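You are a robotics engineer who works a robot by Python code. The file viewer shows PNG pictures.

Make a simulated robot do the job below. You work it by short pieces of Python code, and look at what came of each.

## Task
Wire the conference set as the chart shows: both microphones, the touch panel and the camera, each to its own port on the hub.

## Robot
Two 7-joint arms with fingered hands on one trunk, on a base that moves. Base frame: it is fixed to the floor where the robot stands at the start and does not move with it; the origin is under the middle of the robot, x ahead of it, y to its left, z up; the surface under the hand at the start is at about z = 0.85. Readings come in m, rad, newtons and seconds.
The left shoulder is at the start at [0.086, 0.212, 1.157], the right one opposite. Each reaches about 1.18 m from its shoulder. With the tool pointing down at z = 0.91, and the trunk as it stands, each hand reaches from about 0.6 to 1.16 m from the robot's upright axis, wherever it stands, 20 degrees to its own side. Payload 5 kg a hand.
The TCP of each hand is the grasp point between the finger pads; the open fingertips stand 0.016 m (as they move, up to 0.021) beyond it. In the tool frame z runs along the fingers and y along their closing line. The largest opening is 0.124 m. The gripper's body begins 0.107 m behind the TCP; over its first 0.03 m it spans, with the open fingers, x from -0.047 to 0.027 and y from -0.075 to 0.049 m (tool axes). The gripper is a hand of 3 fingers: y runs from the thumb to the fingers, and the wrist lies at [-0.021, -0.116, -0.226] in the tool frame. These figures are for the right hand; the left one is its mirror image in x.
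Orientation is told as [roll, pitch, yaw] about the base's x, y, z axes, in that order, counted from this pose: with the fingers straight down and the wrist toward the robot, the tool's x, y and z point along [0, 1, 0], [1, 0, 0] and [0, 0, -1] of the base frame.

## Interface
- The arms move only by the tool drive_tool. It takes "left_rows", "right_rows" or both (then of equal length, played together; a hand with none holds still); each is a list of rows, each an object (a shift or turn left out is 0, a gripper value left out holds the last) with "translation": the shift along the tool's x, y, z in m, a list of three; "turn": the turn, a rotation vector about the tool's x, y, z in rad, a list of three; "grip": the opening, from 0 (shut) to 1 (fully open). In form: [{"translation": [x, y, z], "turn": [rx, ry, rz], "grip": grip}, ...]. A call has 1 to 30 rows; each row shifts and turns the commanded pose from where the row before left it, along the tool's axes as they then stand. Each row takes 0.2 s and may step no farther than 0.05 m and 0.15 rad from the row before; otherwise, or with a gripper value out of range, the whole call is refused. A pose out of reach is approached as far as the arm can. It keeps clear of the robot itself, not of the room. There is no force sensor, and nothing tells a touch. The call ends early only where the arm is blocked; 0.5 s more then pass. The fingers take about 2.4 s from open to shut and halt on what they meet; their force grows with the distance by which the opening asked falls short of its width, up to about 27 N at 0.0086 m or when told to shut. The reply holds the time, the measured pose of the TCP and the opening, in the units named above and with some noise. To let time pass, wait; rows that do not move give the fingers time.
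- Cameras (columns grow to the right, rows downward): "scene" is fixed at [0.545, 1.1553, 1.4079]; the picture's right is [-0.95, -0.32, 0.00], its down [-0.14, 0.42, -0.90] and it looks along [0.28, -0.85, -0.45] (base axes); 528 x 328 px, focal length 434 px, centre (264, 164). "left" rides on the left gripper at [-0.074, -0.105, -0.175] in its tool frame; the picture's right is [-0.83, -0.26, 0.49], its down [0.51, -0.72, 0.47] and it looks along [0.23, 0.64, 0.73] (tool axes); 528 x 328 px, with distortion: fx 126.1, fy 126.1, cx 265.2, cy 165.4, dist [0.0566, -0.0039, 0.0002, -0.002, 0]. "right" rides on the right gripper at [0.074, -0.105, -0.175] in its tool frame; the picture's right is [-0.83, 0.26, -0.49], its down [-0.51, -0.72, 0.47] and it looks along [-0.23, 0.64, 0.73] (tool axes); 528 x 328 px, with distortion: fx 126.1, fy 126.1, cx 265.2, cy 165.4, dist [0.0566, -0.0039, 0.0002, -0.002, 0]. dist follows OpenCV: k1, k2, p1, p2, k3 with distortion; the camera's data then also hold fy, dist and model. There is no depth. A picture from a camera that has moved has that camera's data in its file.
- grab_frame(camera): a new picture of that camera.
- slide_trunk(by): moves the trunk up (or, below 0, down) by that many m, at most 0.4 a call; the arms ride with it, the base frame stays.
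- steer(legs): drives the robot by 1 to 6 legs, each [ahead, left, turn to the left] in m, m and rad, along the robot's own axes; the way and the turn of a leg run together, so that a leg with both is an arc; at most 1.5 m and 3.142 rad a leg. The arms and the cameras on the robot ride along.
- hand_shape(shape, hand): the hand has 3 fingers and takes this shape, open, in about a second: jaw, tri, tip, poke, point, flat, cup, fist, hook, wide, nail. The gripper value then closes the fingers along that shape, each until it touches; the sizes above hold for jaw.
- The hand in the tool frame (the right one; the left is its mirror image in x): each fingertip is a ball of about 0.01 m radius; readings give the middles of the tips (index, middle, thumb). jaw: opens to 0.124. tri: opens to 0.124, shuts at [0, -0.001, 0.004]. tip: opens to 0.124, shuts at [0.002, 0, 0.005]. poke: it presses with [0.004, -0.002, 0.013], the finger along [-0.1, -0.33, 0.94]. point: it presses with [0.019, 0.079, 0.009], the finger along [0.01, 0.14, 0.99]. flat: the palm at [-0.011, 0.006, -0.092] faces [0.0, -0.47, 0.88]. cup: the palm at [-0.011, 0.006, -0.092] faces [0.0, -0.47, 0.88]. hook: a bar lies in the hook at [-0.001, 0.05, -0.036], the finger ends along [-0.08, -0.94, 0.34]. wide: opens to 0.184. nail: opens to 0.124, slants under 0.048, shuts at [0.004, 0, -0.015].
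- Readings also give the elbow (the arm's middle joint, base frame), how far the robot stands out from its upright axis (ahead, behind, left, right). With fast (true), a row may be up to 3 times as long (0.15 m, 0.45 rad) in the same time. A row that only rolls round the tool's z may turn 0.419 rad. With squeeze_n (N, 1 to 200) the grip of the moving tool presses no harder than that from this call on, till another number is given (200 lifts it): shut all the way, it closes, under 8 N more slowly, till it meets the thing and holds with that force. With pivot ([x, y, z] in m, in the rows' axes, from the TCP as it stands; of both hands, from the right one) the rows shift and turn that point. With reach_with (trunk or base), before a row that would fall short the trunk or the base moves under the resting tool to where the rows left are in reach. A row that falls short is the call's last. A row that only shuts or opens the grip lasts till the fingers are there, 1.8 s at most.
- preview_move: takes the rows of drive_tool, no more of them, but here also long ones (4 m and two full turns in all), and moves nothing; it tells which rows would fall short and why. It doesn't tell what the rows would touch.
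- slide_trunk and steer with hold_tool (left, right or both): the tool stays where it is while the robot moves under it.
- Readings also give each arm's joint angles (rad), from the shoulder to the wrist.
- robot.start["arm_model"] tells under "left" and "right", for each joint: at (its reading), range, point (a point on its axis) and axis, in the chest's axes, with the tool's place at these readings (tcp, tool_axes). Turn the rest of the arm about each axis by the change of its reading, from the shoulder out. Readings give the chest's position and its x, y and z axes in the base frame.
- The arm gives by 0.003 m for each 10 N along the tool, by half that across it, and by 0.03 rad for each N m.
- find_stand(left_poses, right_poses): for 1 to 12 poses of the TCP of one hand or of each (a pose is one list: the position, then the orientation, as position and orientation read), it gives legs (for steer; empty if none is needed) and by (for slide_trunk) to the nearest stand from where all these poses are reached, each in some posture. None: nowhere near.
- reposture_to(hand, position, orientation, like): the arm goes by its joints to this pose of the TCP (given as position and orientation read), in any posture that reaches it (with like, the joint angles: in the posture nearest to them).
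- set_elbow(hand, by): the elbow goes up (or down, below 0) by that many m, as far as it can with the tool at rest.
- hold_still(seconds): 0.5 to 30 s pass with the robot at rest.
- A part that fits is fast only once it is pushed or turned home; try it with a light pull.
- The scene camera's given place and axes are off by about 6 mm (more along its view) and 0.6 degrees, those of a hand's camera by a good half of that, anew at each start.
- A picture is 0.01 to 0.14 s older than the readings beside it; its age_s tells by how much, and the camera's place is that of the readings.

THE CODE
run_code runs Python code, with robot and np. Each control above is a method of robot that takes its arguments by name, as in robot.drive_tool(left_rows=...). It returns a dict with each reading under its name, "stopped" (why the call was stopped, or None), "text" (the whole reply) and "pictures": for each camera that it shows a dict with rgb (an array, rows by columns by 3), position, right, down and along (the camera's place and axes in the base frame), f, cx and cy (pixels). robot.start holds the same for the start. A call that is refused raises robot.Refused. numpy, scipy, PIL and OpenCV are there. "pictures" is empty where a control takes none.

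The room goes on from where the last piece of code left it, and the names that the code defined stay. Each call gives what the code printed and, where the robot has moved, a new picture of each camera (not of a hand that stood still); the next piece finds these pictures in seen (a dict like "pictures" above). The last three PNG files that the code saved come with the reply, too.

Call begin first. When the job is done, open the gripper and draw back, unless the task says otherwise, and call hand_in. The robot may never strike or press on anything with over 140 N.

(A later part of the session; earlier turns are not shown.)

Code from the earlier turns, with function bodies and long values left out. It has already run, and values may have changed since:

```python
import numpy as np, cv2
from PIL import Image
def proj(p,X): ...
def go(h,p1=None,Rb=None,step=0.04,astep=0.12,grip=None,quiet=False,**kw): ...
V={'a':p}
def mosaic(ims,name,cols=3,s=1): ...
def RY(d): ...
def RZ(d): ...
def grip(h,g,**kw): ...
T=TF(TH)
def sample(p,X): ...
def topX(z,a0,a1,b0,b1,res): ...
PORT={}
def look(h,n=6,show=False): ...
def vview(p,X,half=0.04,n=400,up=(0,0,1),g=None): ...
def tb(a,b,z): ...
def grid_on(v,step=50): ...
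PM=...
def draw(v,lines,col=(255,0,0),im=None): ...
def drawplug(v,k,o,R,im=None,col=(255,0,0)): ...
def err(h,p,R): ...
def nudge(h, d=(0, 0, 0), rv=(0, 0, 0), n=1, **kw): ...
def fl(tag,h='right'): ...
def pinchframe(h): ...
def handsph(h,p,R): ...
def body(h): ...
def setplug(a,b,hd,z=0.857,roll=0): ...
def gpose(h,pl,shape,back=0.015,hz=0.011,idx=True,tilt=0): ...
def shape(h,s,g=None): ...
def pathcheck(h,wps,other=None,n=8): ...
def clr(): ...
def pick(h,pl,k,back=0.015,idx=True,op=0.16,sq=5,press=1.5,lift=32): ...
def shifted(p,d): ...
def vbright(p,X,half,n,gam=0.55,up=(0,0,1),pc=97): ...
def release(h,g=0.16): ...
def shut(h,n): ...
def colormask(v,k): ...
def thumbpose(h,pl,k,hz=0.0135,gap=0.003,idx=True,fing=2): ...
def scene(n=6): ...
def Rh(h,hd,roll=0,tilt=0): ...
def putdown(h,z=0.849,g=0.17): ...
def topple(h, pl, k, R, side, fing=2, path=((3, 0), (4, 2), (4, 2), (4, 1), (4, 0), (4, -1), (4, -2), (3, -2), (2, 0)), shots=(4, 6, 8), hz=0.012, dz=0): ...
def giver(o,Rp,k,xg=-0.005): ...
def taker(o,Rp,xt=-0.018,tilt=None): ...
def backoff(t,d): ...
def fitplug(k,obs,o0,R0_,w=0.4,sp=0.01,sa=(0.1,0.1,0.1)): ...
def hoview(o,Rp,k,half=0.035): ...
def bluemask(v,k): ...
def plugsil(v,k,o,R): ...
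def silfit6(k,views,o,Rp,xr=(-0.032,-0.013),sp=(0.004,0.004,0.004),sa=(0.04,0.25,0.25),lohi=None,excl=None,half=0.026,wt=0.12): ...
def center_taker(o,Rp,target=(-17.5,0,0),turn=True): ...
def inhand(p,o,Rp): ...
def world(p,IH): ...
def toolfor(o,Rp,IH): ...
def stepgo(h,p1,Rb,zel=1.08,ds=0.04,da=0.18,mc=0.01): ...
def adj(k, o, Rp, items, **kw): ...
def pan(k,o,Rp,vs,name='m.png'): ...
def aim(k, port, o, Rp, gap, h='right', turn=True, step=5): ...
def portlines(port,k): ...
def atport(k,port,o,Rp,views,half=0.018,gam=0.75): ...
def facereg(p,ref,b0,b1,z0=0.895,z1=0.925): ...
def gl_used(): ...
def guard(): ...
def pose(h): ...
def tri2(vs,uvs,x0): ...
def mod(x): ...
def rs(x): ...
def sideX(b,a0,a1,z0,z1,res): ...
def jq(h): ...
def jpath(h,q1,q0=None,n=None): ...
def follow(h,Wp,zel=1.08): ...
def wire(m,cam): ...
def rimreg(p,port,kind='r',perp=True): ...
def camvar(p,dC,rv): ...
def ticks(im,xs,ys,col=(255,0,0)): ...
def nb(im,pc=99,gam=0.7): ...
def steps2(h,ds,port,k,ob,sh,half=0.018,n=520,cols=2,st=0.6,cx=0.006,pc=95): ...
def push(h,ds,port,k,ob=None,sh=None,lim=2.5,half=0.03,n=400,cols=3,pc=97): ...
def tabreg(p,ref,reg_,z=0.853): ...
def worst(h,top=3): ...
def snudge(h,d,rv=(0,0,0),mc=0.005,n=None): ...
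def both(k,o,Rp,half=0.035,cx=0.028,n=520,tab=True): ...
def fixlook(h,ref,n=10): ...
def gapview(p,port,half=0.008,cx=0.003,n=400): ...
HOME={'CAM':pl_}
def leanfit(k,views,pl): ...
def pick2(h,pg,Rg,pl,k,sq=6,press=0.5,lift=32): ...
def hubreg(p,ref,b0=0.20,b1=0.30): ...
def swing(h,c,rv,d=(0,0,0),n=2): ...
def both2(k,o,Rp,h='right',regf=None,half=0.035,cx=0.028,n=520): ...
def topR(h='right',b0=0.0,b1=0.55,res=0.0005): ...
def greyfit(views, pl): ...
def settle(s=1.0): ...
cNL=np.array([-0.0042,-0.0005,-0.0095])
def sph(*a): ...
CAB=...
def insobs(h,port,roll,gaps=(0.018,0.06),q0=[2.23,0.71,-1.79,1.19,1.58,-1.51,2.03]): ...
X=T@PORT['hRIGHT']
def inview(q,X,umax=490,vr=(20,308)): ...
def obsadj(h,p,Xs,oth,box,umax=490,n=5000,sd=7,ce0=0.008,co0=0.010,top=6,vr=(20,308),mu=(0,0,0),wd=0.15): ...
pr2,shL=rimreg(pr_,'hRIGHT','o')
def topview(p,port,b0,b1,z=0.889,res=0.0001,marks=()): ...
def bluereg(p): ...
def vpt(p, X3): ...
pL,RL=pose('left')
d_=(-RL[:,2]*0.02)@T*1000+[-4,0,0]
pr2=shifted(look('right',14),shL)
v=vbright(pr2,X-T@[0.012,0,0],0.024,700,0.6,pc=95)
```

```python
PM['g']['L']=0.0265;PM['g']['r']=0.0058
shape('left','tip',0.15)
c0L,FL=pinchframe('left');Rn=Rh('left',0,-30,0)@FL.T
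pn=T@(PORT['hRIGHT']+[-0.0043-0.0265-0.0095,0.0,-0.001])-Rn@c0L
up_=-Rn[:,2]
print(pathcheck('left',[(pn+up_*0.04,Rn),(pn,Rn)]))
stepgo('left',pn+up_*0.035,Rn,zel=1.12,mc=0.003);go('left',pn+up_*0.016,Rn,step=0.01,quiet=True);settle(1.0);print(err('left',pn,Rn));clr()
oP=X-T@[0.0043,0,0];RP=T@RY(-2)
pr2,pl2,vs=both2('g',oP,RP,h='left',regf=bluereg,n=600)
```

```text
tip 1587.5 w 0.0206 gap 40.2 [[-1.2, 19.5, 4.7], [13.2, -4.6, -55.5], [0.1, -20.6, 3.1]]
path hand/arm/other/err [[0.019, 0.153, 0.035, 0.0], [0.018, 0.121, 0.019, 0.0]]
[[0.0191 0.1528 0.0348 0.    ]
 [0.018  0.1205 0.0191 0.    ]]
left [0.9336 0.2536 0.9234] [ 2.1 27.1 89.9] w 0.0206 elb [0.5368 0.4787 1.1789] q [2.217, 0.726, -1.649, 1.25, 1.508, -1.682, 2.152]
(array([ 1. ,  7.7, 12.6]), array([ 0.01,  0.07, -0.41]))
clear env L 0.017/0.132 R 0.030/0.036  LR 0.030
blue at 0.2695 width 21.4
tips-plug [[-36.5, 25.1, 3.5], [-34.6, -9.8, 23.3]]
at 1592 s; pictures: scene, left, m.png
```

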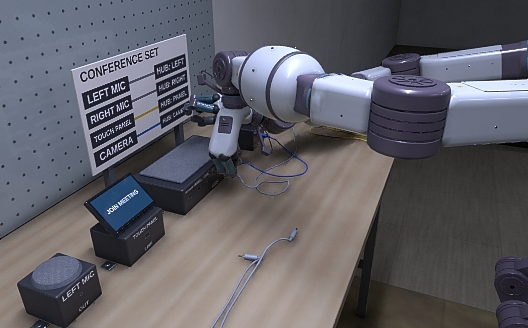

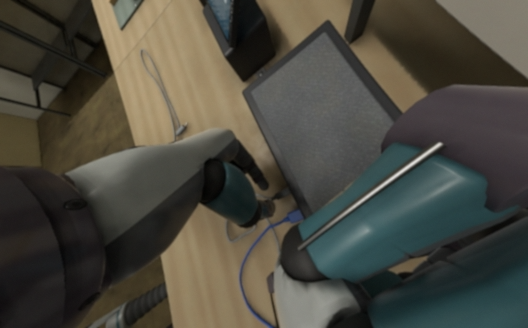

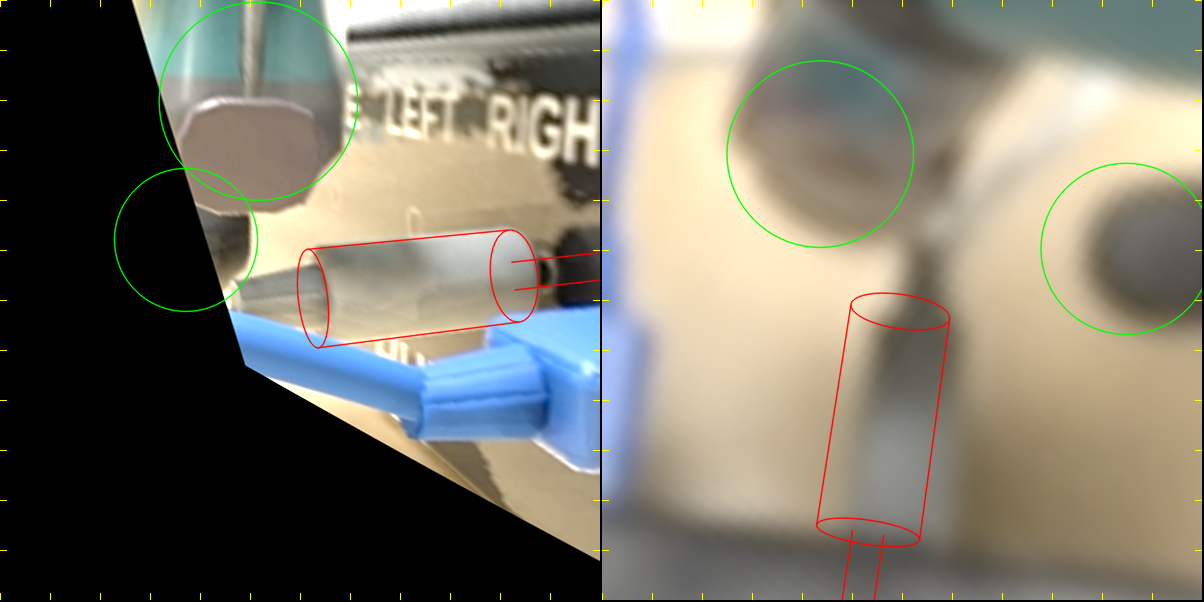

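```python
nudge('left',[0.5,-6.2,-13],n=4);settle(1.0)
grip('left',0.0,squeeze_n=7);settle(1.0);fl('','left')
steps2('left',[lambda: shut('left',16),[3,0.5,0],[2.5,0,0],[2.5,0,0]],'hRIGHT','g','right',shL,half=0.026,cx=0.016,st=0.5,pc=90)
```

```text
1596.7 w 0.0 gap 22.4 [[-4.1, 7.1, 5.7], [12.7, -4.1, -67.4], [-0.1, -14.9, 4.2]]
[0. 0. 0.] lag [-1.7  2.  -1.4] w 0.0 idx/thumb moved [[1.3, -3.5, 4.2], [-5.2, 9.2, -0.5]] i-t [ 9.   6.3 -6.8]
[3.  0.5 0. ] lag [-3.5  3.1 -1.5] w 0.0 idx/thumb moved [[1.0, -3.5, 3.4], [-7.0, 9.4, -1.1]] i-t [10.5  6.2 -7. ]
[5.5 0.5 0. ] lag [-4.   1.7 -1.7] w 0.0 idx/thumb moved [[0.9, -3.9, 3.5], [-6.9, 9.4, -1.1]] i-t [10.5  5.7 -7. ]
[8.  0.5 0. ] lag [-4.3  3.3 -0.9] w 0.0 idx/thumb moved [[0.9, -3.9, 3.5], [-9.0, 9.6, -1.5]] i-t [12.5  5.5 -6.6]
at 1604 s; pictures: scene, left, m.png
```

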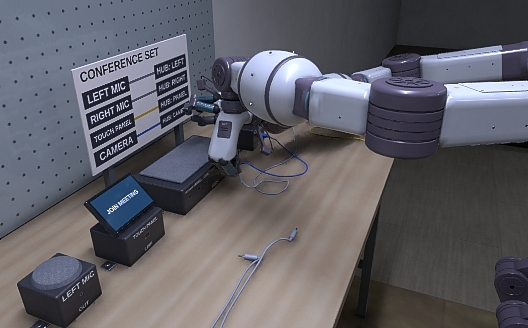

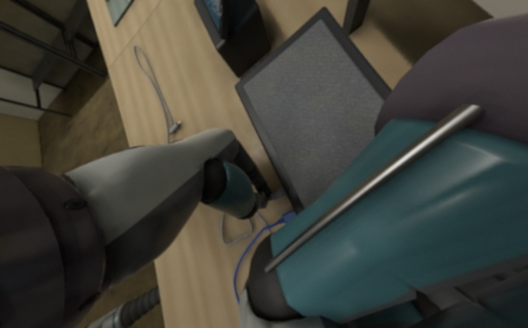

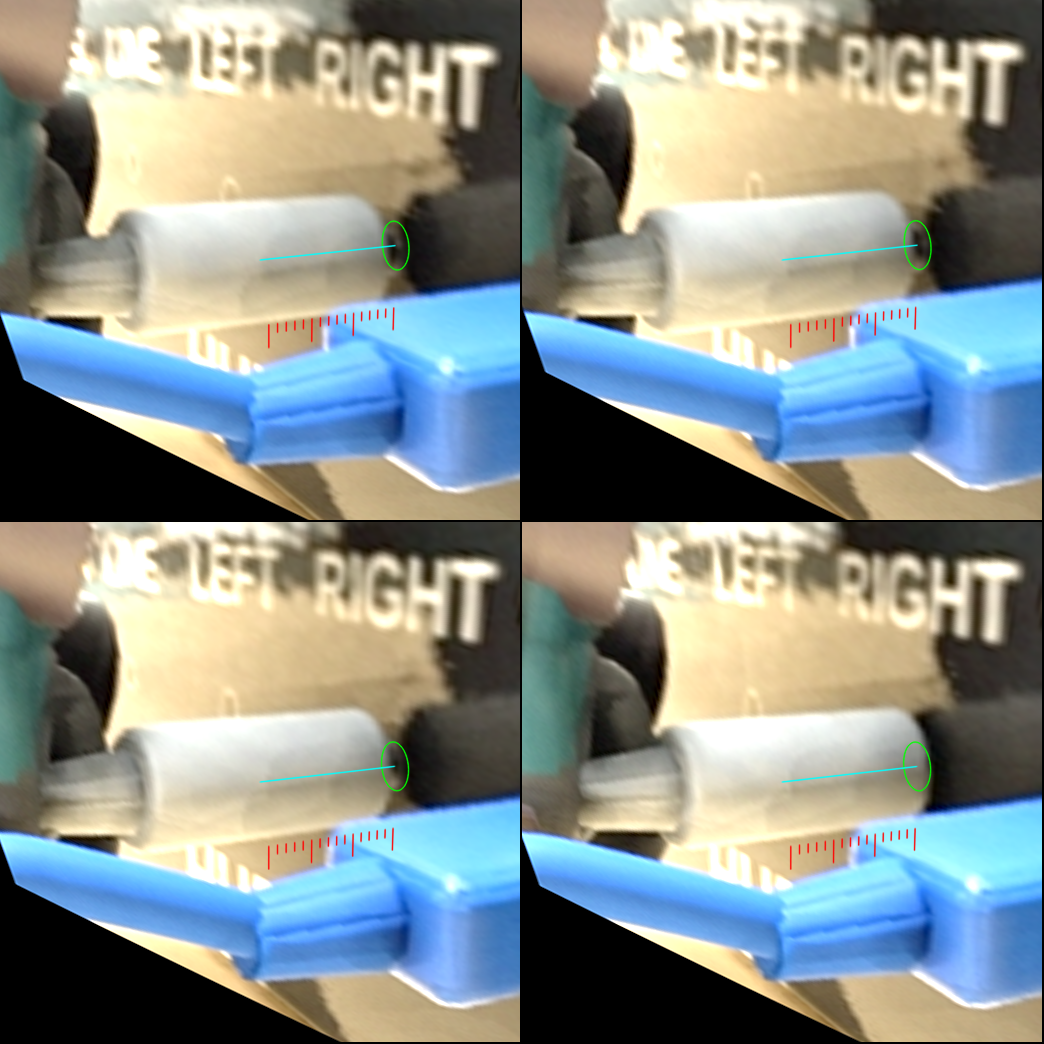

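```python
clr();A_,B_=body('left'),body('right');D_=np.linalg.norm(A_[:,None,:3]-B_[None,:,:3],axis=2)-A_[:,None,3]-B_[None,:,3];i_,j_=np.unravel_index(D_.argmin(),D_.shape);print(i_,j_,D_.min(),A_[i_,:3]@T,B_[j_,:3]@T)
nudge('left',[-7,0,0],n=3);settle(0.5);release('left',0.19);fl('','left')
pL,RL=pose('left');snudge('left',(-RL[:,2]*0.02)@T*1000,mc=-0.02);settle(0.8)
pr2=shifted(look('right',14),shL)
v=vbright(pr2,X-T@[0.012,0,0],0.024,700,0.6,pc=95)
mosaic([grid_on(drawplug(v,'g',X,T))],'m.png',1)
```

```text
clear env L 0.014/0.118 R 0.030/0.039  LR 0.019
16 6 0.01890907695015343 [1.0007 0.3101 1.1046] [1.0085 0.2806 1.0406]
 1608.9 w 0.0225 gap 45.0 [[-2.4, 21.8, 5.7], [12.7, -4.6, -56.6], [0.2, -23.1, 4.1]]
at 1611 s; pictures: scene, left, m.png
```

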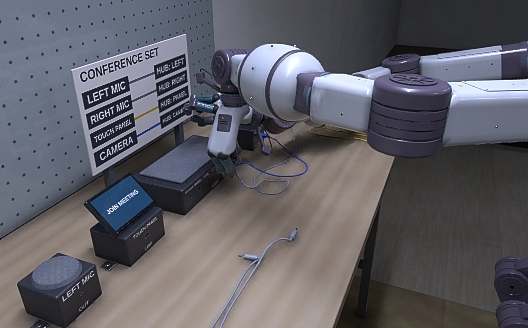

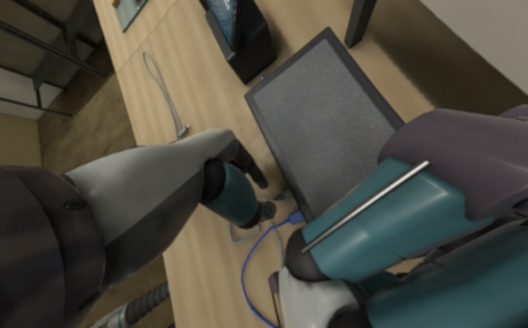

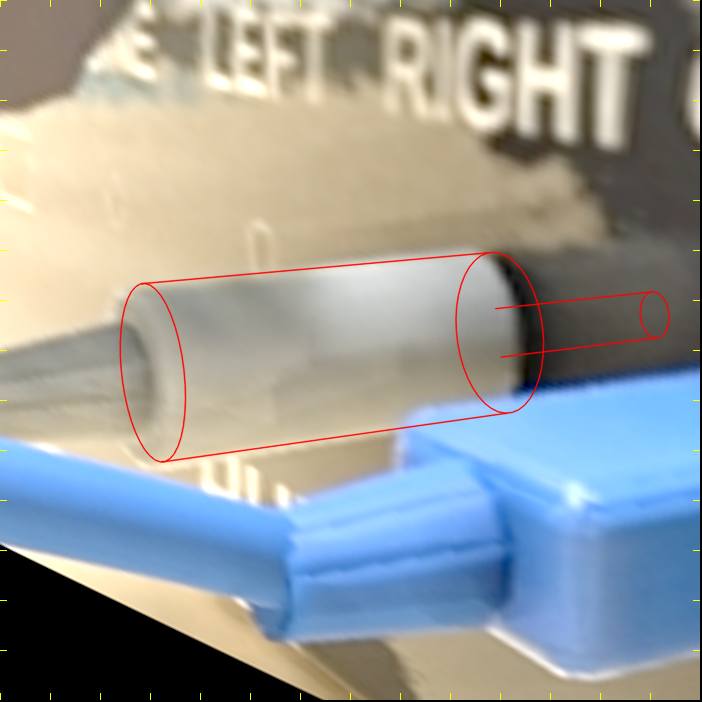

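```python
grip('left',0.15)
oP=X-T@[0.0012,0,0];RP=T.copy()
pr2,pl2,vs=both2('g',oP,RP,h='left',n=600)
```

```text
tips-plug [[-38.8, 27.6, 7.4], [-37.5, -5.1, 26.9]]
at 1611 s; pictures: scene, left, m.png
```

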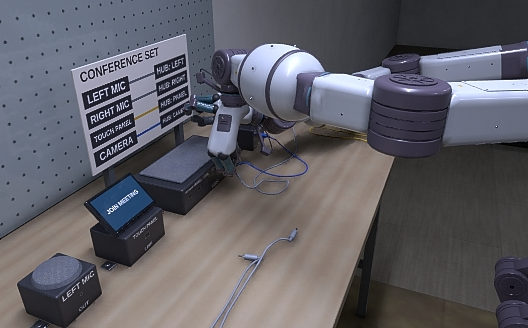

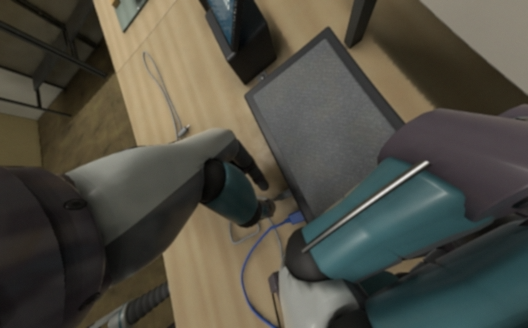

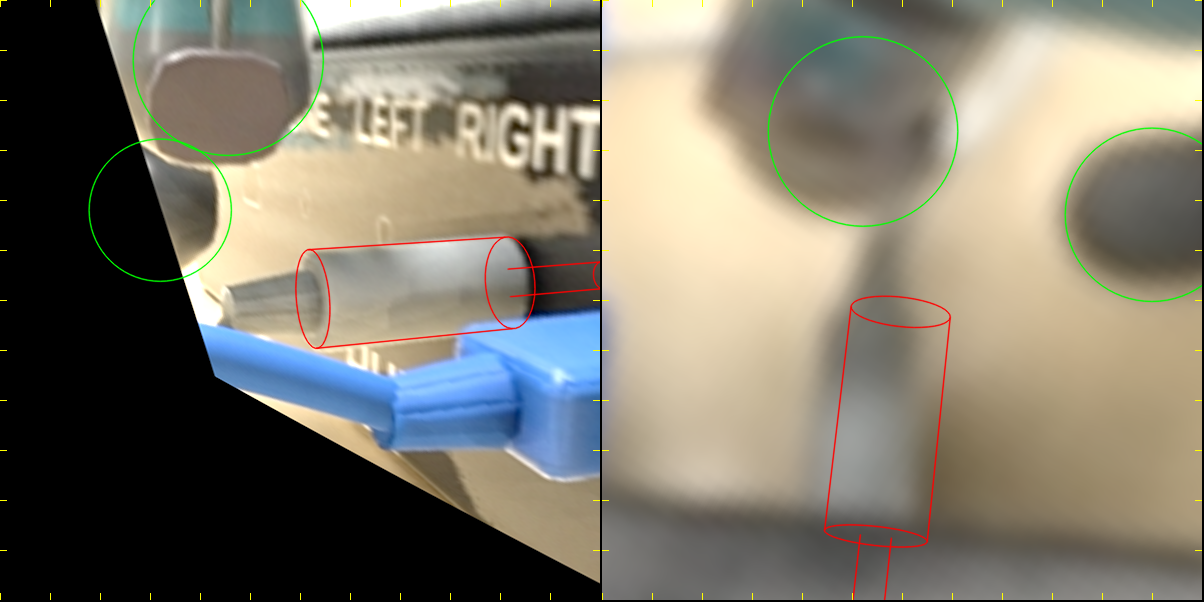

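```python
nudge('left',[3.5,-4.5,0],n=2);nudge('left',[0.3,-10,-16.8],n=4);settle(1.0);clr()
grip('left',0.0,squeeze_n=8);settle(1.0);fl('','left')
steps2('left',[[0.01,0,0],[2.5,0,0],[2.5,0,0],[2,0,0]],'hRIGHT','g','right',shL,half=0.026,cx=0.016,st=0.5,pc=90);clr()
```

```text
clear env L 0.013/0.119 R 0.030/0.037  LR 0.016
 1617.0 w 0.0 gap 21.4 [[-3.8, 9.7, 7.1], [13.7, -4.7, -69.8], [-0.2, -11.2, 4.1]]
[0.01 0.   0.  ] lag [-0.   0.1  0. ] w 0.0 idx/thumb moved [[0.0, 0.0, 0.0], [0.0, 0.0, 0.0]] i-t [  2.2  17.4 -12.3]
[2.51 0.   0.  ] lag [-1.1 -0.7  0. ] w 0.0 idx/thumb moved [[-0.7, 0.6, -0.4], [-0.6, -0.1, 0.1]] i-t [  2.2  18.1 -12.9]
[5.01 0.   0.  ] lag [-1.9 -1.4 -0.3] w 0.0 idx/thumb moved [[-1.2, 1.2, -1.0], [-2.4, 0.5, -0.9]] i-t [  3.3  18.1 -12.4]
[7.01 0.   0.  ] lag [-2.8  0.1 -1. ] w 0.0 idx/thumb moved [[-1.2, 1.2, -1.0], [-3.6, 0.8, -0.7]] i-t [  4.5  17.8 -12.6]
clear env L 0.010/0.117 R 0.031/0.038  LR 0.016
at 1623 s; pictures: scene, left, m.png
```

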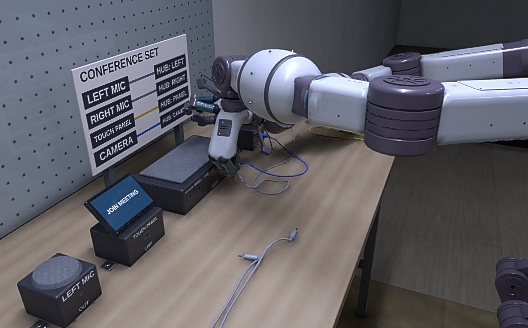

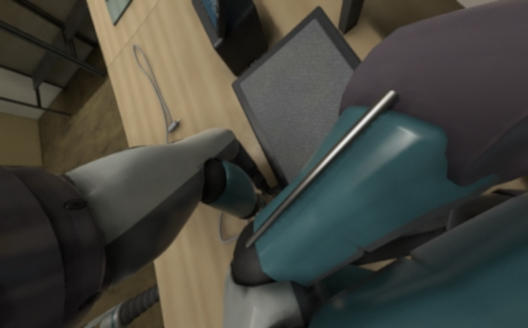

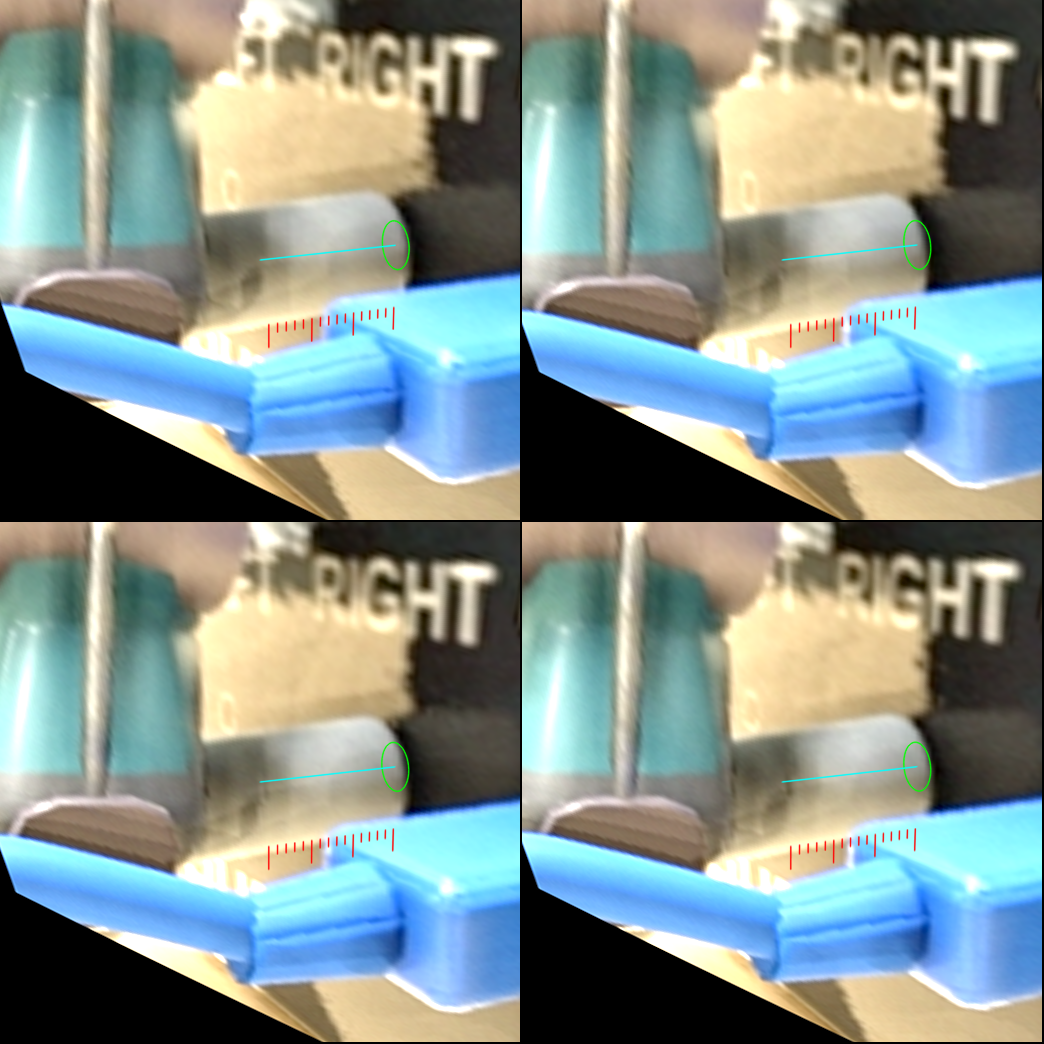

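```python
def gapg(p,port,half=0.009,n=400): return grid_on(vbright(p,T@(PORT[port]+[-0.002,0,0.002]),half,n,0.55,pc=90))
FX=V['last'];ims=[gapg(fixlook('right',FX,14),'hRIGHT')]
a0=np.mean([(settle(0.5),pose('left')[0])[1] for i in range(3)],0)
for i in range(2):
    nudge('left',[1.8,0,0.3]);a1=np.mean([(settle(0.5),pose('left')[0])[1] for i in range(3)],0);print((a1-a0)@T*1000);fl('','left')
    ims.append(gapg(fixlook('right',FX,14),'hRIGHT'))
mosaic(ims,'m.png',3);clr()
```

```text
[1.8353 0.8554 1.8333]
 1626.2 w 0.0 gap 21.9 [[-2.7, 11.3, 7.4], [13.3, -2.6, -70.4], [3.3, -9.3, 2.8]]
[ 1.6388 -0.3986  0.4333]
 1628.2 w 0.0 gap 21.9 [[-2.7, 11.3, 7.4], [13.3, -2.6, -70.4], [3.3, -9.3, 2.8]]
clear env L 0.008/0.117 R 0.030/0.039  LR 0.016
at 1628 s; pictures: scene, m.png
```

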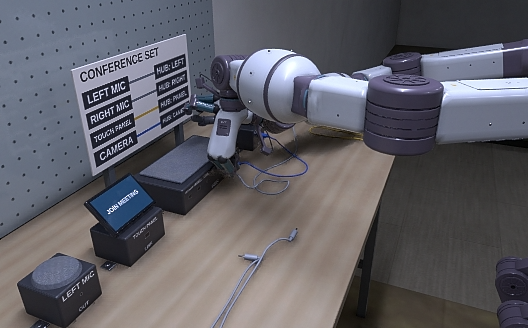

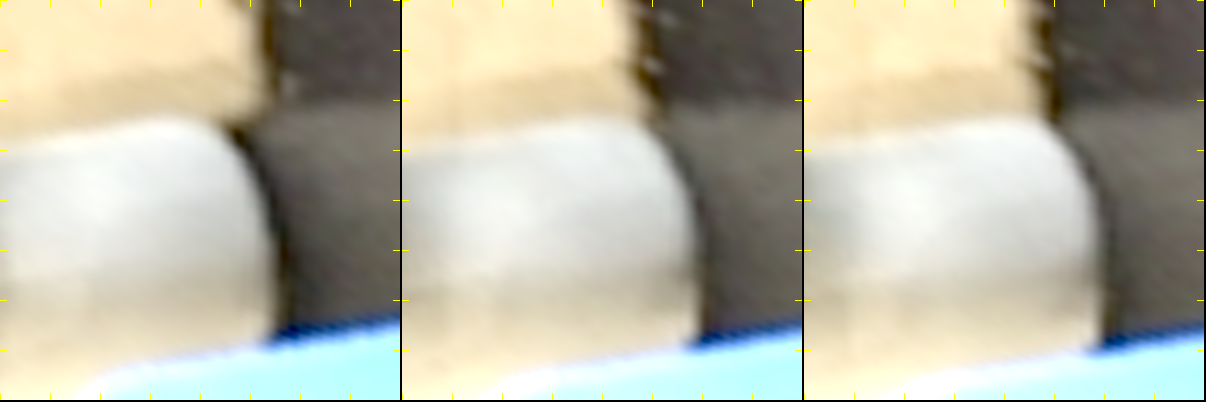

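```python
nudge('left',[-10,0,0],n=4);settle(0.5);release('left',0.17);fl('','left')
pL,RL=pose('left');snudge('left',(-RL[:,2]*0.02)@T*1000,mc=-0.02);snudge('left',[-25,25,30],mc=-0.02);settle(0.6)
p_=fixlook('right',FX,14);HOME['hRIGHT']=p_
mosaic([gapg(p_,'hRIGHT'),vbright(p_,X-T@[0.012,0,0],0.03,400,0.6,pc=95)['rgb']],'m.png',2)
shape('left','nail',0.18)
ok=stepgo('left',tb(0.80,0.45,1.0),Rh('left',-30,-10),zel=1.15) and stepgo('left',tb(0.72,0.60,0.94),Rh('left',-90,0),zel=1.15)
p=look('left',8);V['top']=p;Image.fromarray(nb(sample(p,topX(0.857,0.64,0.84,0.42,0.70,0.0003)),99,0.9)).save('l.png')
```

```text
1633.3 w 0.0224 gap 42.3 [[-2.1, 21.0, 5.1], [13.2, -3.9, -56.3], [-0.3, -21.3, 4.2]]
nail 1641.0 w 0.0226 gap 42.9 [[-5.5, 20.7, -15.9], [13.2, -3.9, -56.3], [-2.6, -22.1, -16.8]]
left [0.8326 0.3832 1.0015] [ 0.2 10.3 55.2] w 0.0226 elb [0.4228 0.6015 1.2132] q [2.34, 1.075, -1.672, 1.719, 1.211, -1.686, 1.649]
left [0.7677 0.5373 0.9383] [ 0.2 -0.2 -4.7] w 0.0226 elb [0.2273 0.6917 1.1583] q [2.269, 1.534, -1.689, 1.812, 1.367, -0.963, 0.347]
at 1651 s; pictures: scene, left, m.png, l.png
```

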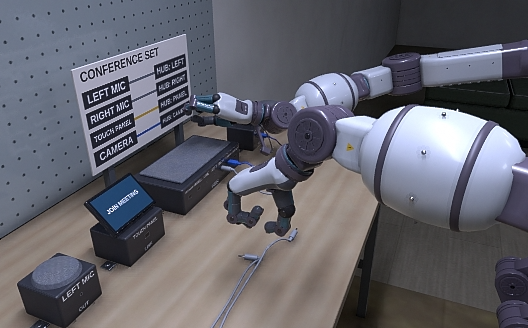

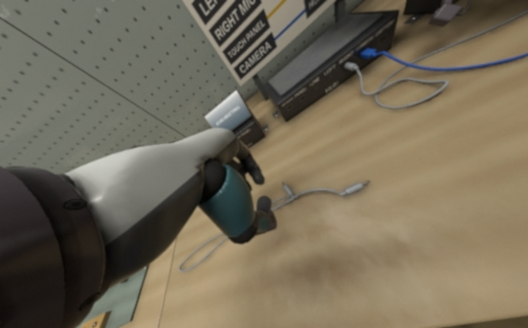

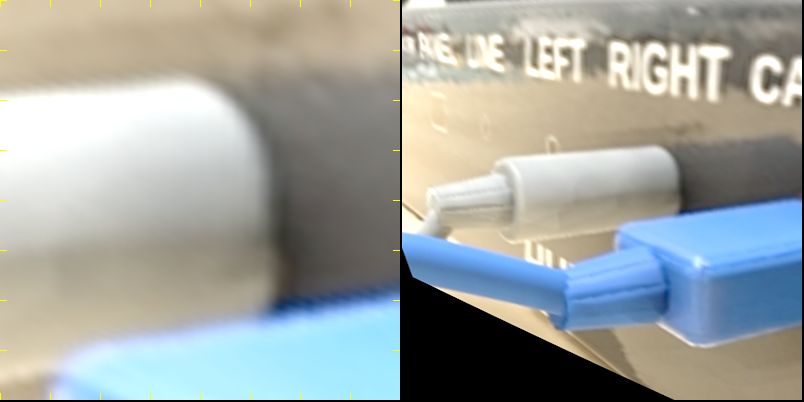

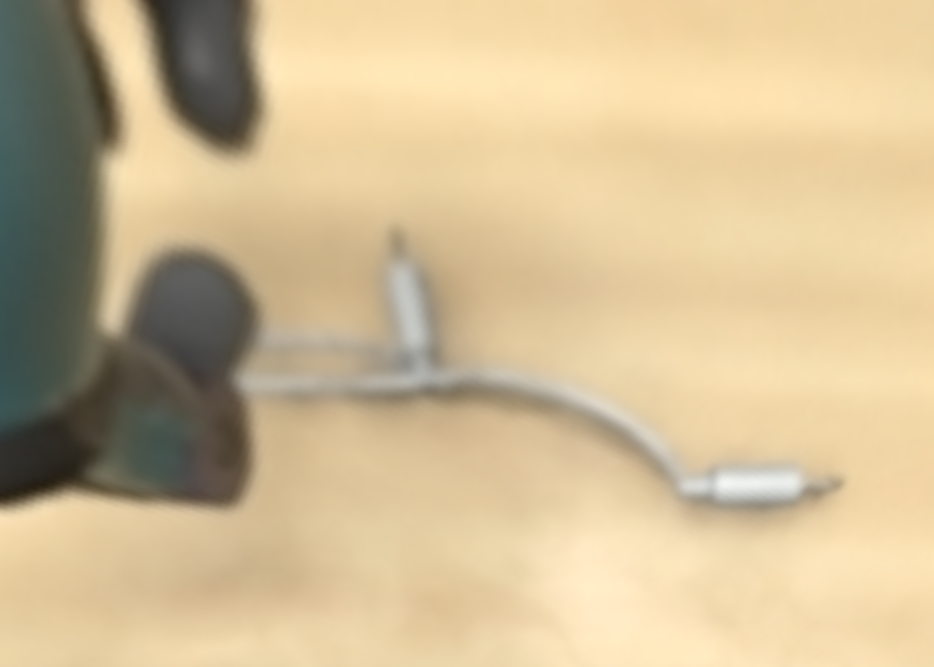

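```python
G4=greyfit([V['top']],setplug(0.694,0.459,-90,0.857))
pg,Rg_=gpose('left',G4,'nail',0.018)
stepgo('left',pg+[0,0,0.06],Rg_,zel=1.14)
pl_=look('left',8)
Gb=greyfit([pl_],G4)
mosaic([drawplug(vview(p,G4[0]-0.01*G4[1][:,0],0.04,450),'g',*G4) for p in (V['top'],pl_)],'m.png',2)
```

```text
g [0.6947 0.4606 0.8568] hd -89.7
left [0.7327 0.4242 0.9079] [ 0.  -0.1 -4.3] w 0.0226 elb [0.2412 0.6861 1.1549] q [2.18, 1.501, -1.663, 2.053, 1.155, -0.991, 0.689]
g [0.6949 0.4618 0.8568] hd -89.6
at 1655 s; pictures: scene, left, m.png
```

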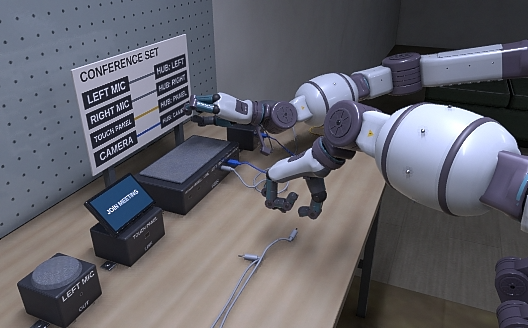

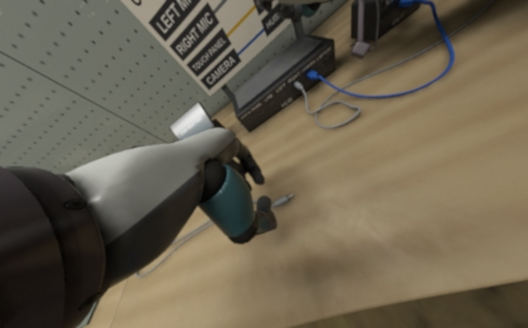

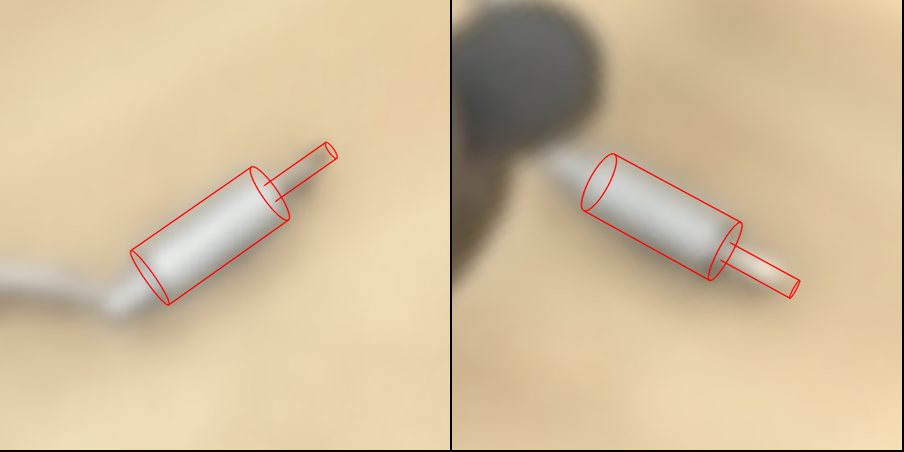

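```python
G4=setplug(0.6949,0.4612,-89.6,0.857)
pick('left',G4,'g',back=0.0175,idx=True,sq=6,press=1.2,lift=48)
shut('left',8)
CAB=np.r_[CAB,sph((0.9375,0.314,0.889,0.014),(0.917,0.314,0.889,0.007),(0.895,0.312,0.878,0.006))]
X=T@PORT['hLEFT'];Rt=Rh('left',0,-30,0)@FL.T
othL=np.r_[insobs('left','hLEFT',-35,gaps=(0.015,0.05)),handsph('left',X-T@[0.028,0,0]-Rt@c0L,Rt),CAB]
pr_=look('right',4)
OA=obsadj('right',pr_,[X,X-T@[0.035,0,0.003]],othL,[(0.88,0.905),(0.225,0.262),(0.92,0.94)],n=30000,sd=10,mu=(0,0,0),ce0=0.008,co0=0.014,top=6,wd=0.08)
```

```text
descend 18 [-1.8 -0.4 18.5] [ 0.   -0.11  0.07]
descend 5 [ 1.5 -1.6  4.7] [ 0.   -0.11  0.07]
down [-0.3 -0.4 -1.8]
down 1661.1 w 0.0233 gap 42.9 [[-5.5, 20.7, -15.9], [13.2, -3.9, -56.3], [-2.6, -22.1, -16.8]]
shut 1663.8 w 0.0053 gap 26.0 [[-5.8, 10.8, -14.7], [12.9, -3.6, -71.0], [-2.7, -14.9, -17.0]]
[-0.5 -0.4 -1.8]
up 1666.1 w 0.0051 gap 26.1 [[-5.8, 10.9, -14.9], [12.9, -3.6, -71.0], [-2.7, -14.9, -17.0]]
hLEFT 0.0000 mg 0.53 [ 2.2   0.82 -1.74  1.3   1.62 -1.48  2.05]
550
0.026 0.020 [0.896 0.228 0.927] [-2.  5.  6.] [118. 104.  47.  23.] mg 0.42 arm 0.031 0.070 q6 -0.30
0.016 0.020 [0.899 0.233 0.93 ] [-5. 11. 11.] [145. 126.  88.  65.] mg 0.36 arm 0.023 0.075 q6 -0.30
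0.022 0.020 [0.895 0.234 0.933] [-8.  9.  4.] [137. 105.  74.  31.] mg 0.39 arm 0.039 0.087 q6 -0.20
0.018 0.021 [0.905 0.232 0.934] [-4. 11.  9.] [125. 113.  50.  38.] mg 0.37 arm 0.020 0.076 q6 -0.27
0.016 0.020 [0.896 0.234 0.934] [-4. 12.  4.] [127. 108.  47.  32.] mg 0.39 arm 0.033 0.082 q6 -0.21
0.023 0.020 [0.898 0.226 0.921] [-3.  6.  6.] [134. 101.  74.  25.] mg 0.41 arm 0.028 0.065 q6 -0.28
at 1667 s; pictures: scene, left, m.png
```

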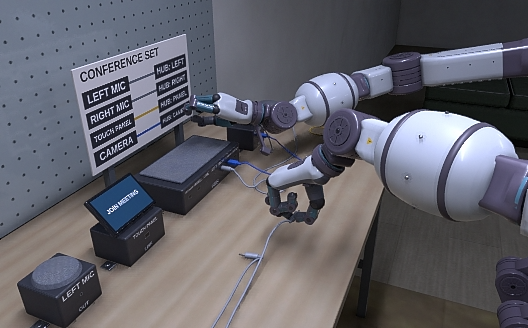

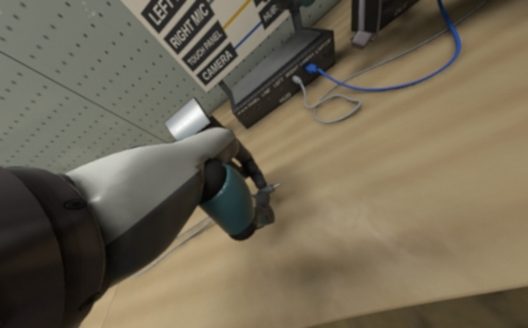

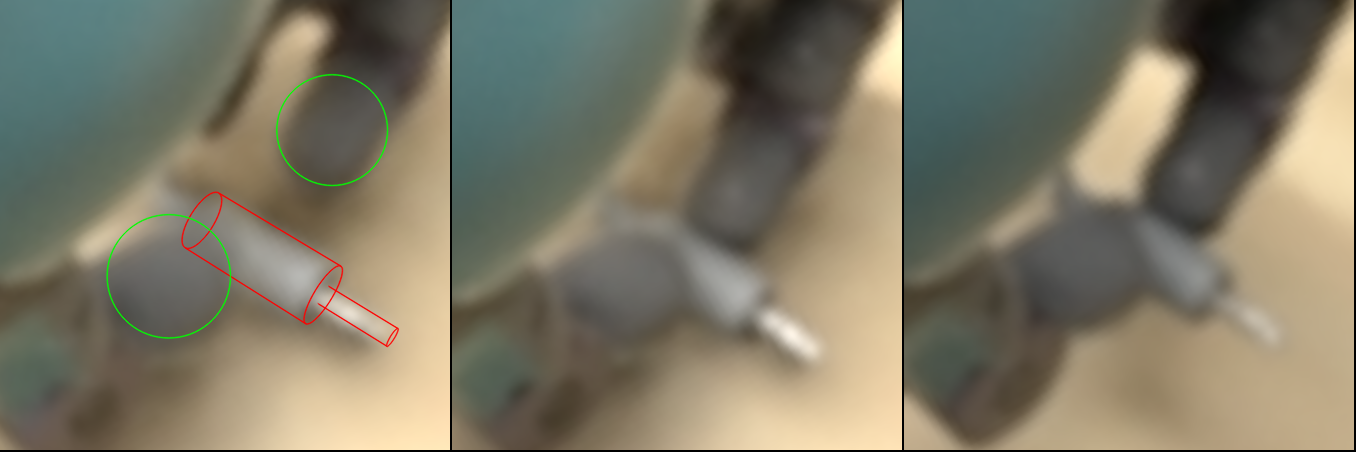

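```python
pn,Rn=OA[1];stepgo('right',pn,Rn,zel=1.02,ds=0.015,da=0.08,mc=0.006)
Rn=Rh('left',-45,0);ok=stepgo('left',tb(0.76,0.43,0.925)-Rn@cNL,Rn,zel=1.15);fl('','left')
Rn=T@RY(-4)@T.T@Rh('left',0,-35)@RZ(-6)
pn=T@(PORT['hLEFT']+[-0.0175-0.014-0.014,0.0,0.0])-Rn@cNL
ok=ok and stepgo('left',pn+T@[-0.05,0.02,0.03],Rn,zel=1.15);fl('','left')
ok=ok and stepgo('left',pn,Rn,zel=1.15,mc=0.004,ds=0.02);fl('','left');clr()
pr_=look('right',12);pl_=look('left',12);print(pr_['position']@T,pl_['position']@T)
pr2,shL=rimreg(pr_,'hLEFT','o')
o1=X-T@[0.028,0,0];Rp1=T.copy()
v=vbright(pr2,X-T@[0.014,0,0],0.024,650,0.7,pc=97)
mosaic([grid_on(draw(v,portlines('hLEFT','g'),(0,255,0),drawplug(v,'g',o1,Rp1))),topview(pl_,'hLEFT',0.30,0.37,marks=(0.3139,0.353))],'m.png',2)
```

```text
right [1.1031 0.2483 0.9829] [-61.1 -41.7  88.9] w 0.0235 elb [ 0.572  -0.1861  1.088 ] q [2.011, -0.042, -1.735, 0.784, -1.634, -0.314, 2.505]
left [0.7901 0.3666 0.9142] [ 0.   0.3 40. ] w 0.0052 elb [0.3829 0.6282 1.1711] q [2.204, 1.182, -1.693, 1.984, 0.929, -1.529, 1.623]
 1677.9 w 0.0052 gap 26.5 [[-5.9, 11.3, -14.9], [12.9, -3.6, -71.0], [-2.7, -14.9, -17.0]]
left [0.88   0.2962 0.9108] [-0.9 35.  89.4] w 0.0034 elb [0.477  0.5562 1.1536] q [2.128, 0.939, -1.543, 1.47, 1.525, -1.599, 2.185]
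 1683.7 w 0.0034 gap 25.4 [[-6.0, 11.2, -13.3], [12.9, -3.6, -71.0], [-3.4, -13.9, -15.9]]
left [0.9273 0.2701 0.8829] [-0.9 34.9 89.8] w 0.0034 elb [0.5156 0.5131 1.1763] q [2.215, 0.813, -1.754, 1.304, 1.62, -1.471, 2.149]
 1689.1 w 0.0034 gap 25.4 [[-6.0, 11.2, -13.3], [12.9, -3.6, -71.0], [-3.4, -13.9, -15.9]]
clear env L 0.012/0.118 R 0.017/0.025  LR 0.031
[0.8983 0.2349 0.9291] [0.9716 0.3684 1.0828]
rimreg 0.10 [ 0.47 -1.35 -3.36] [0.0066 0.0066]
at 1689 s; pictures: scene, right, left, m.png
```

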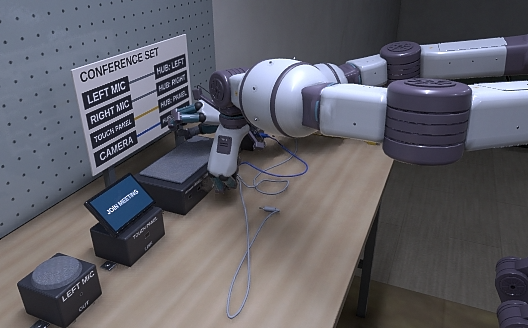

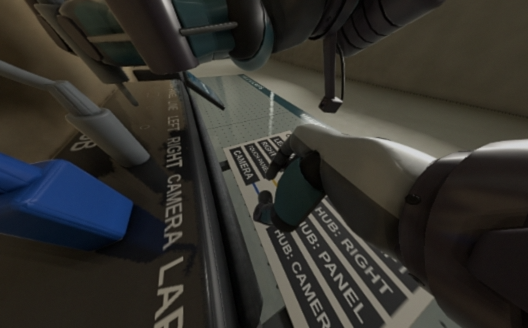

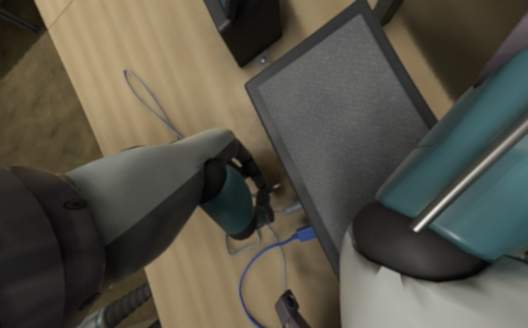

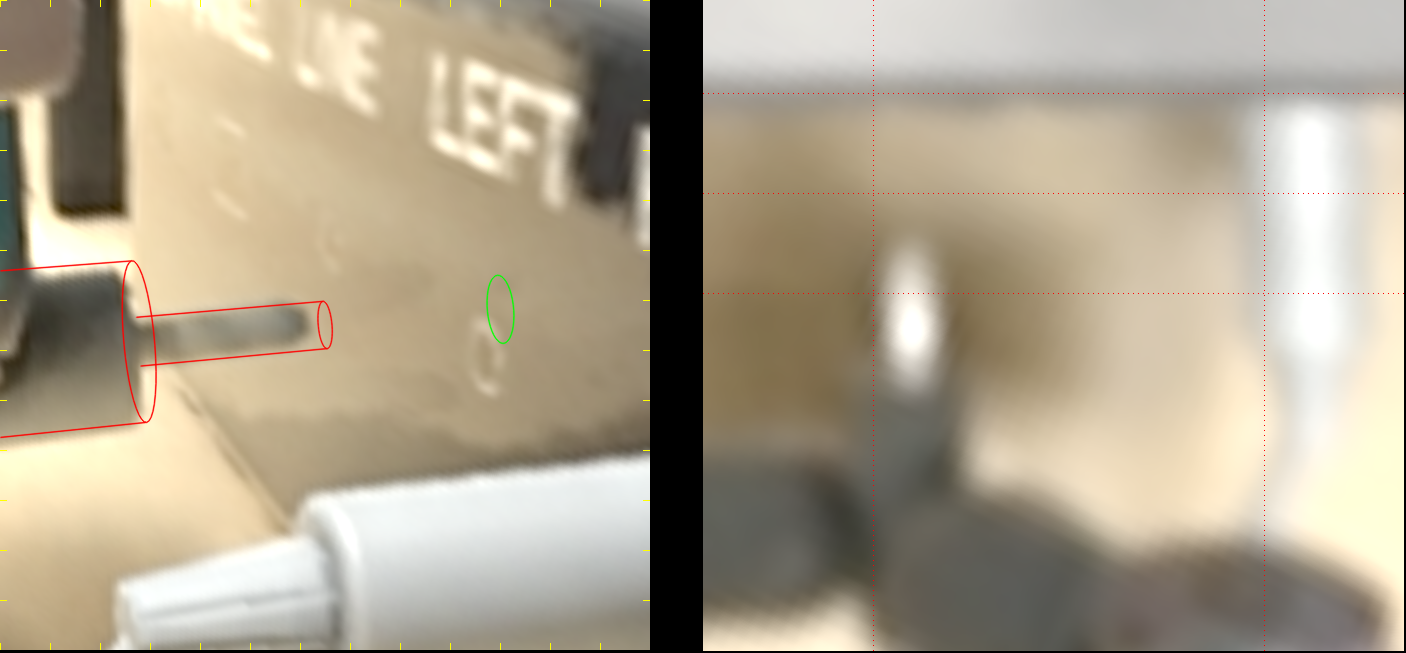

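```python
def manreg(v,port,uv,sh):
    X=T@PORT[port];d=np.array(uv)-proj(v,X)[0];s=np.linalg.norm(X-v['position'])/v['f']*1000
    return np.array(sh)+(-(v['right']*d[0]+v['down']*d[1])*s)@T
shL=manreg(v,'hLEFT',(486,357),shL);print(shL)
nudge('left',[8.5,-0.5,-3.5],n=3);settle(1.0);fl('','left')
pr2=shifted(look('right',16),shL);pl_=look('left',12)
o1=X-T@[0.020,0,0]
v=vbright(pr2,X-T@[0.010,0,0],0.018,650,0.8,pc=95)
mosaic([grid_on(draw(v,portlines('hLEFT','g'),(0,255,0),drawplug(v,'g',o1,Rp1))),topview(pl_,'hLEFT',0.30,0.37,marks=(0.3139,0.353)),v],'m.png',2)
```

```text
[ 1.7825 -0.677   0.1795]
 1691.1 w 0.0034 gap 25.4 [[-6.0, 11.2, -13.3], [12.9, -3.6, -71.0], [-3.4, -13.9, -15.9]]
at 1691 s; pictures: scene, left, m.png
```

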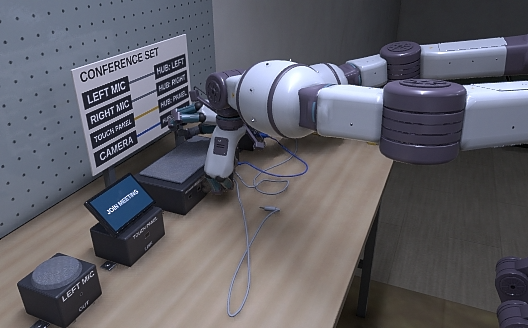

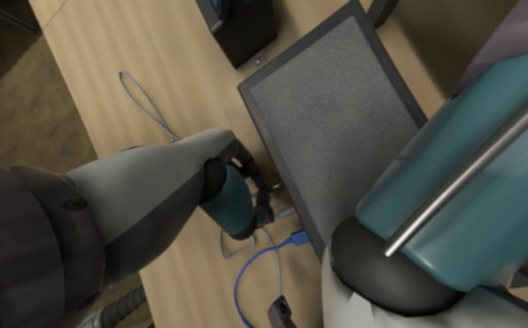

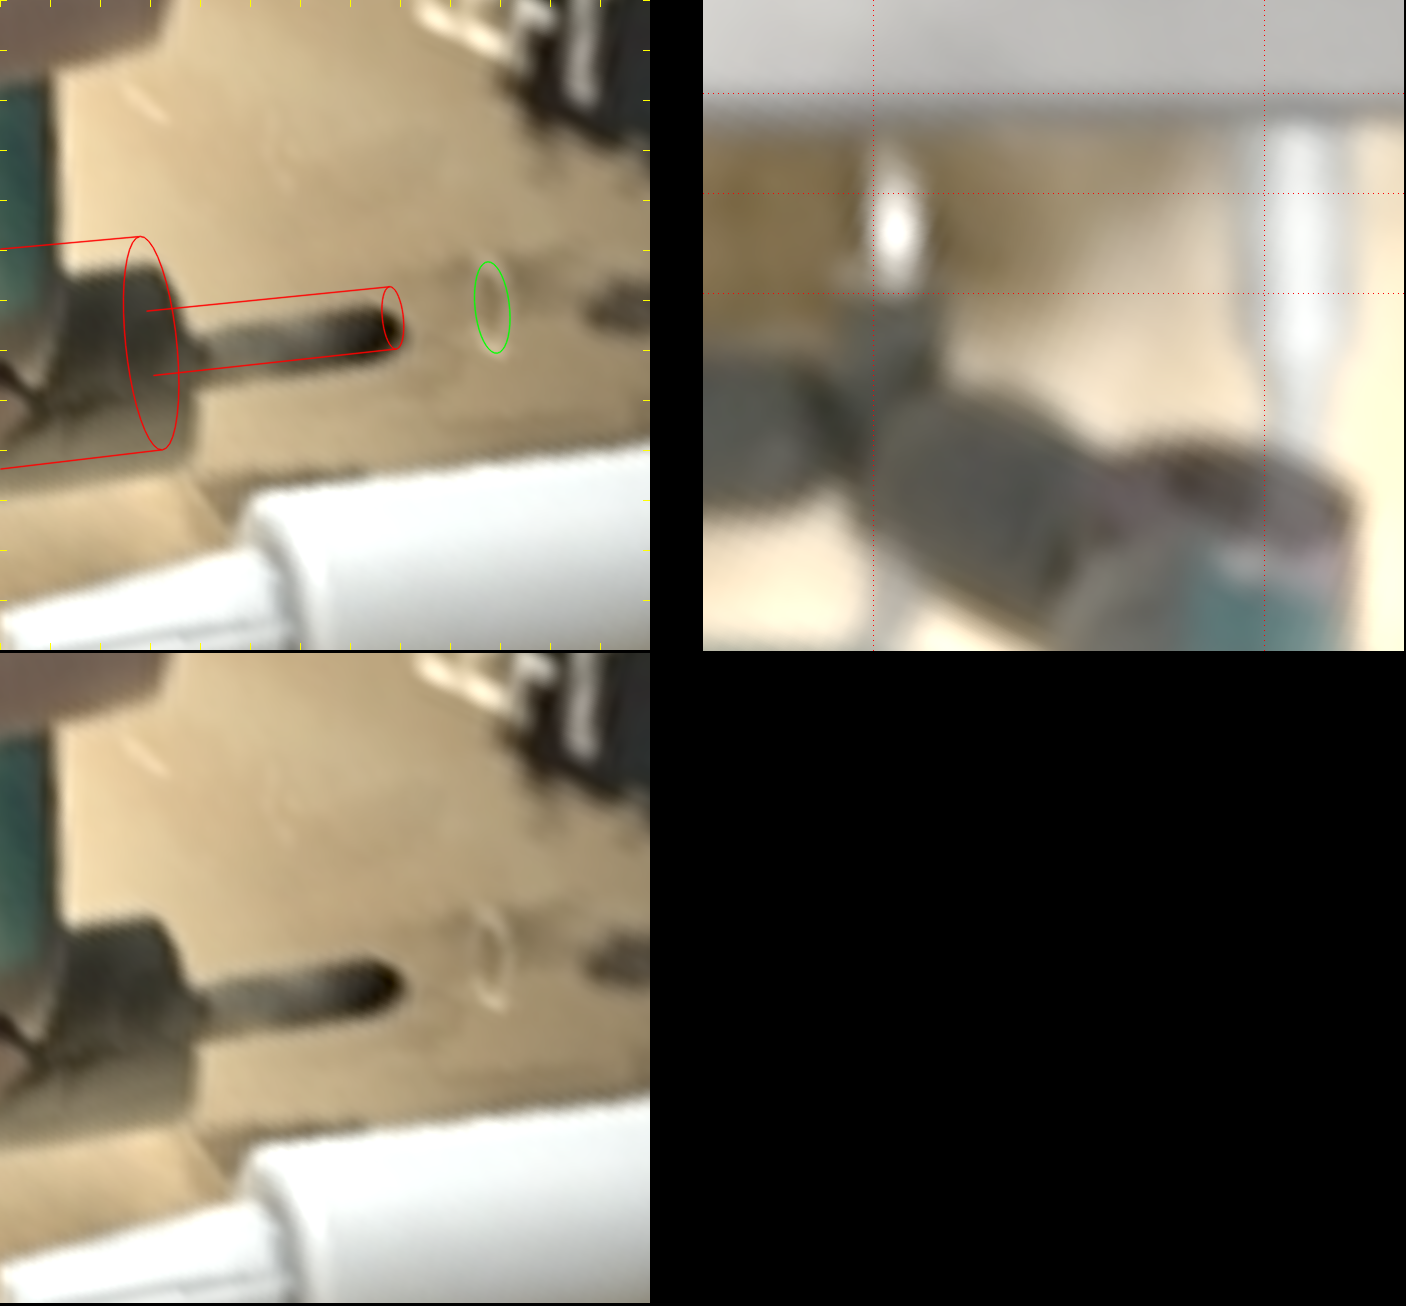

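```python
steps2('left',[[3.2,0,1.0],[2.2,0,0]],'hLEFT','g','right',shL,half=0.013,cx=0.004,st=0.5,cols=2,n=560)
```

```text
[3.2 0.  1. ] lag [-1.7  0.5 -1.5] w 0.0034 idx/thumb moved [[0.0, 0.0, 0.0], [0.0, 0.0, 0.0]] i-t [  1.1  19.3 -16.5]
[5.4 0.  1. ] lag [-0.6 -0.   0. ] w 0.0034 idx/thumb moved [[0.0, 0.0, 0.0], [0.0, 0.0, 0.0]] i-t [  1.1  19.3 -16.5]
at 1694 s; pictures: scene, left, m.png
```

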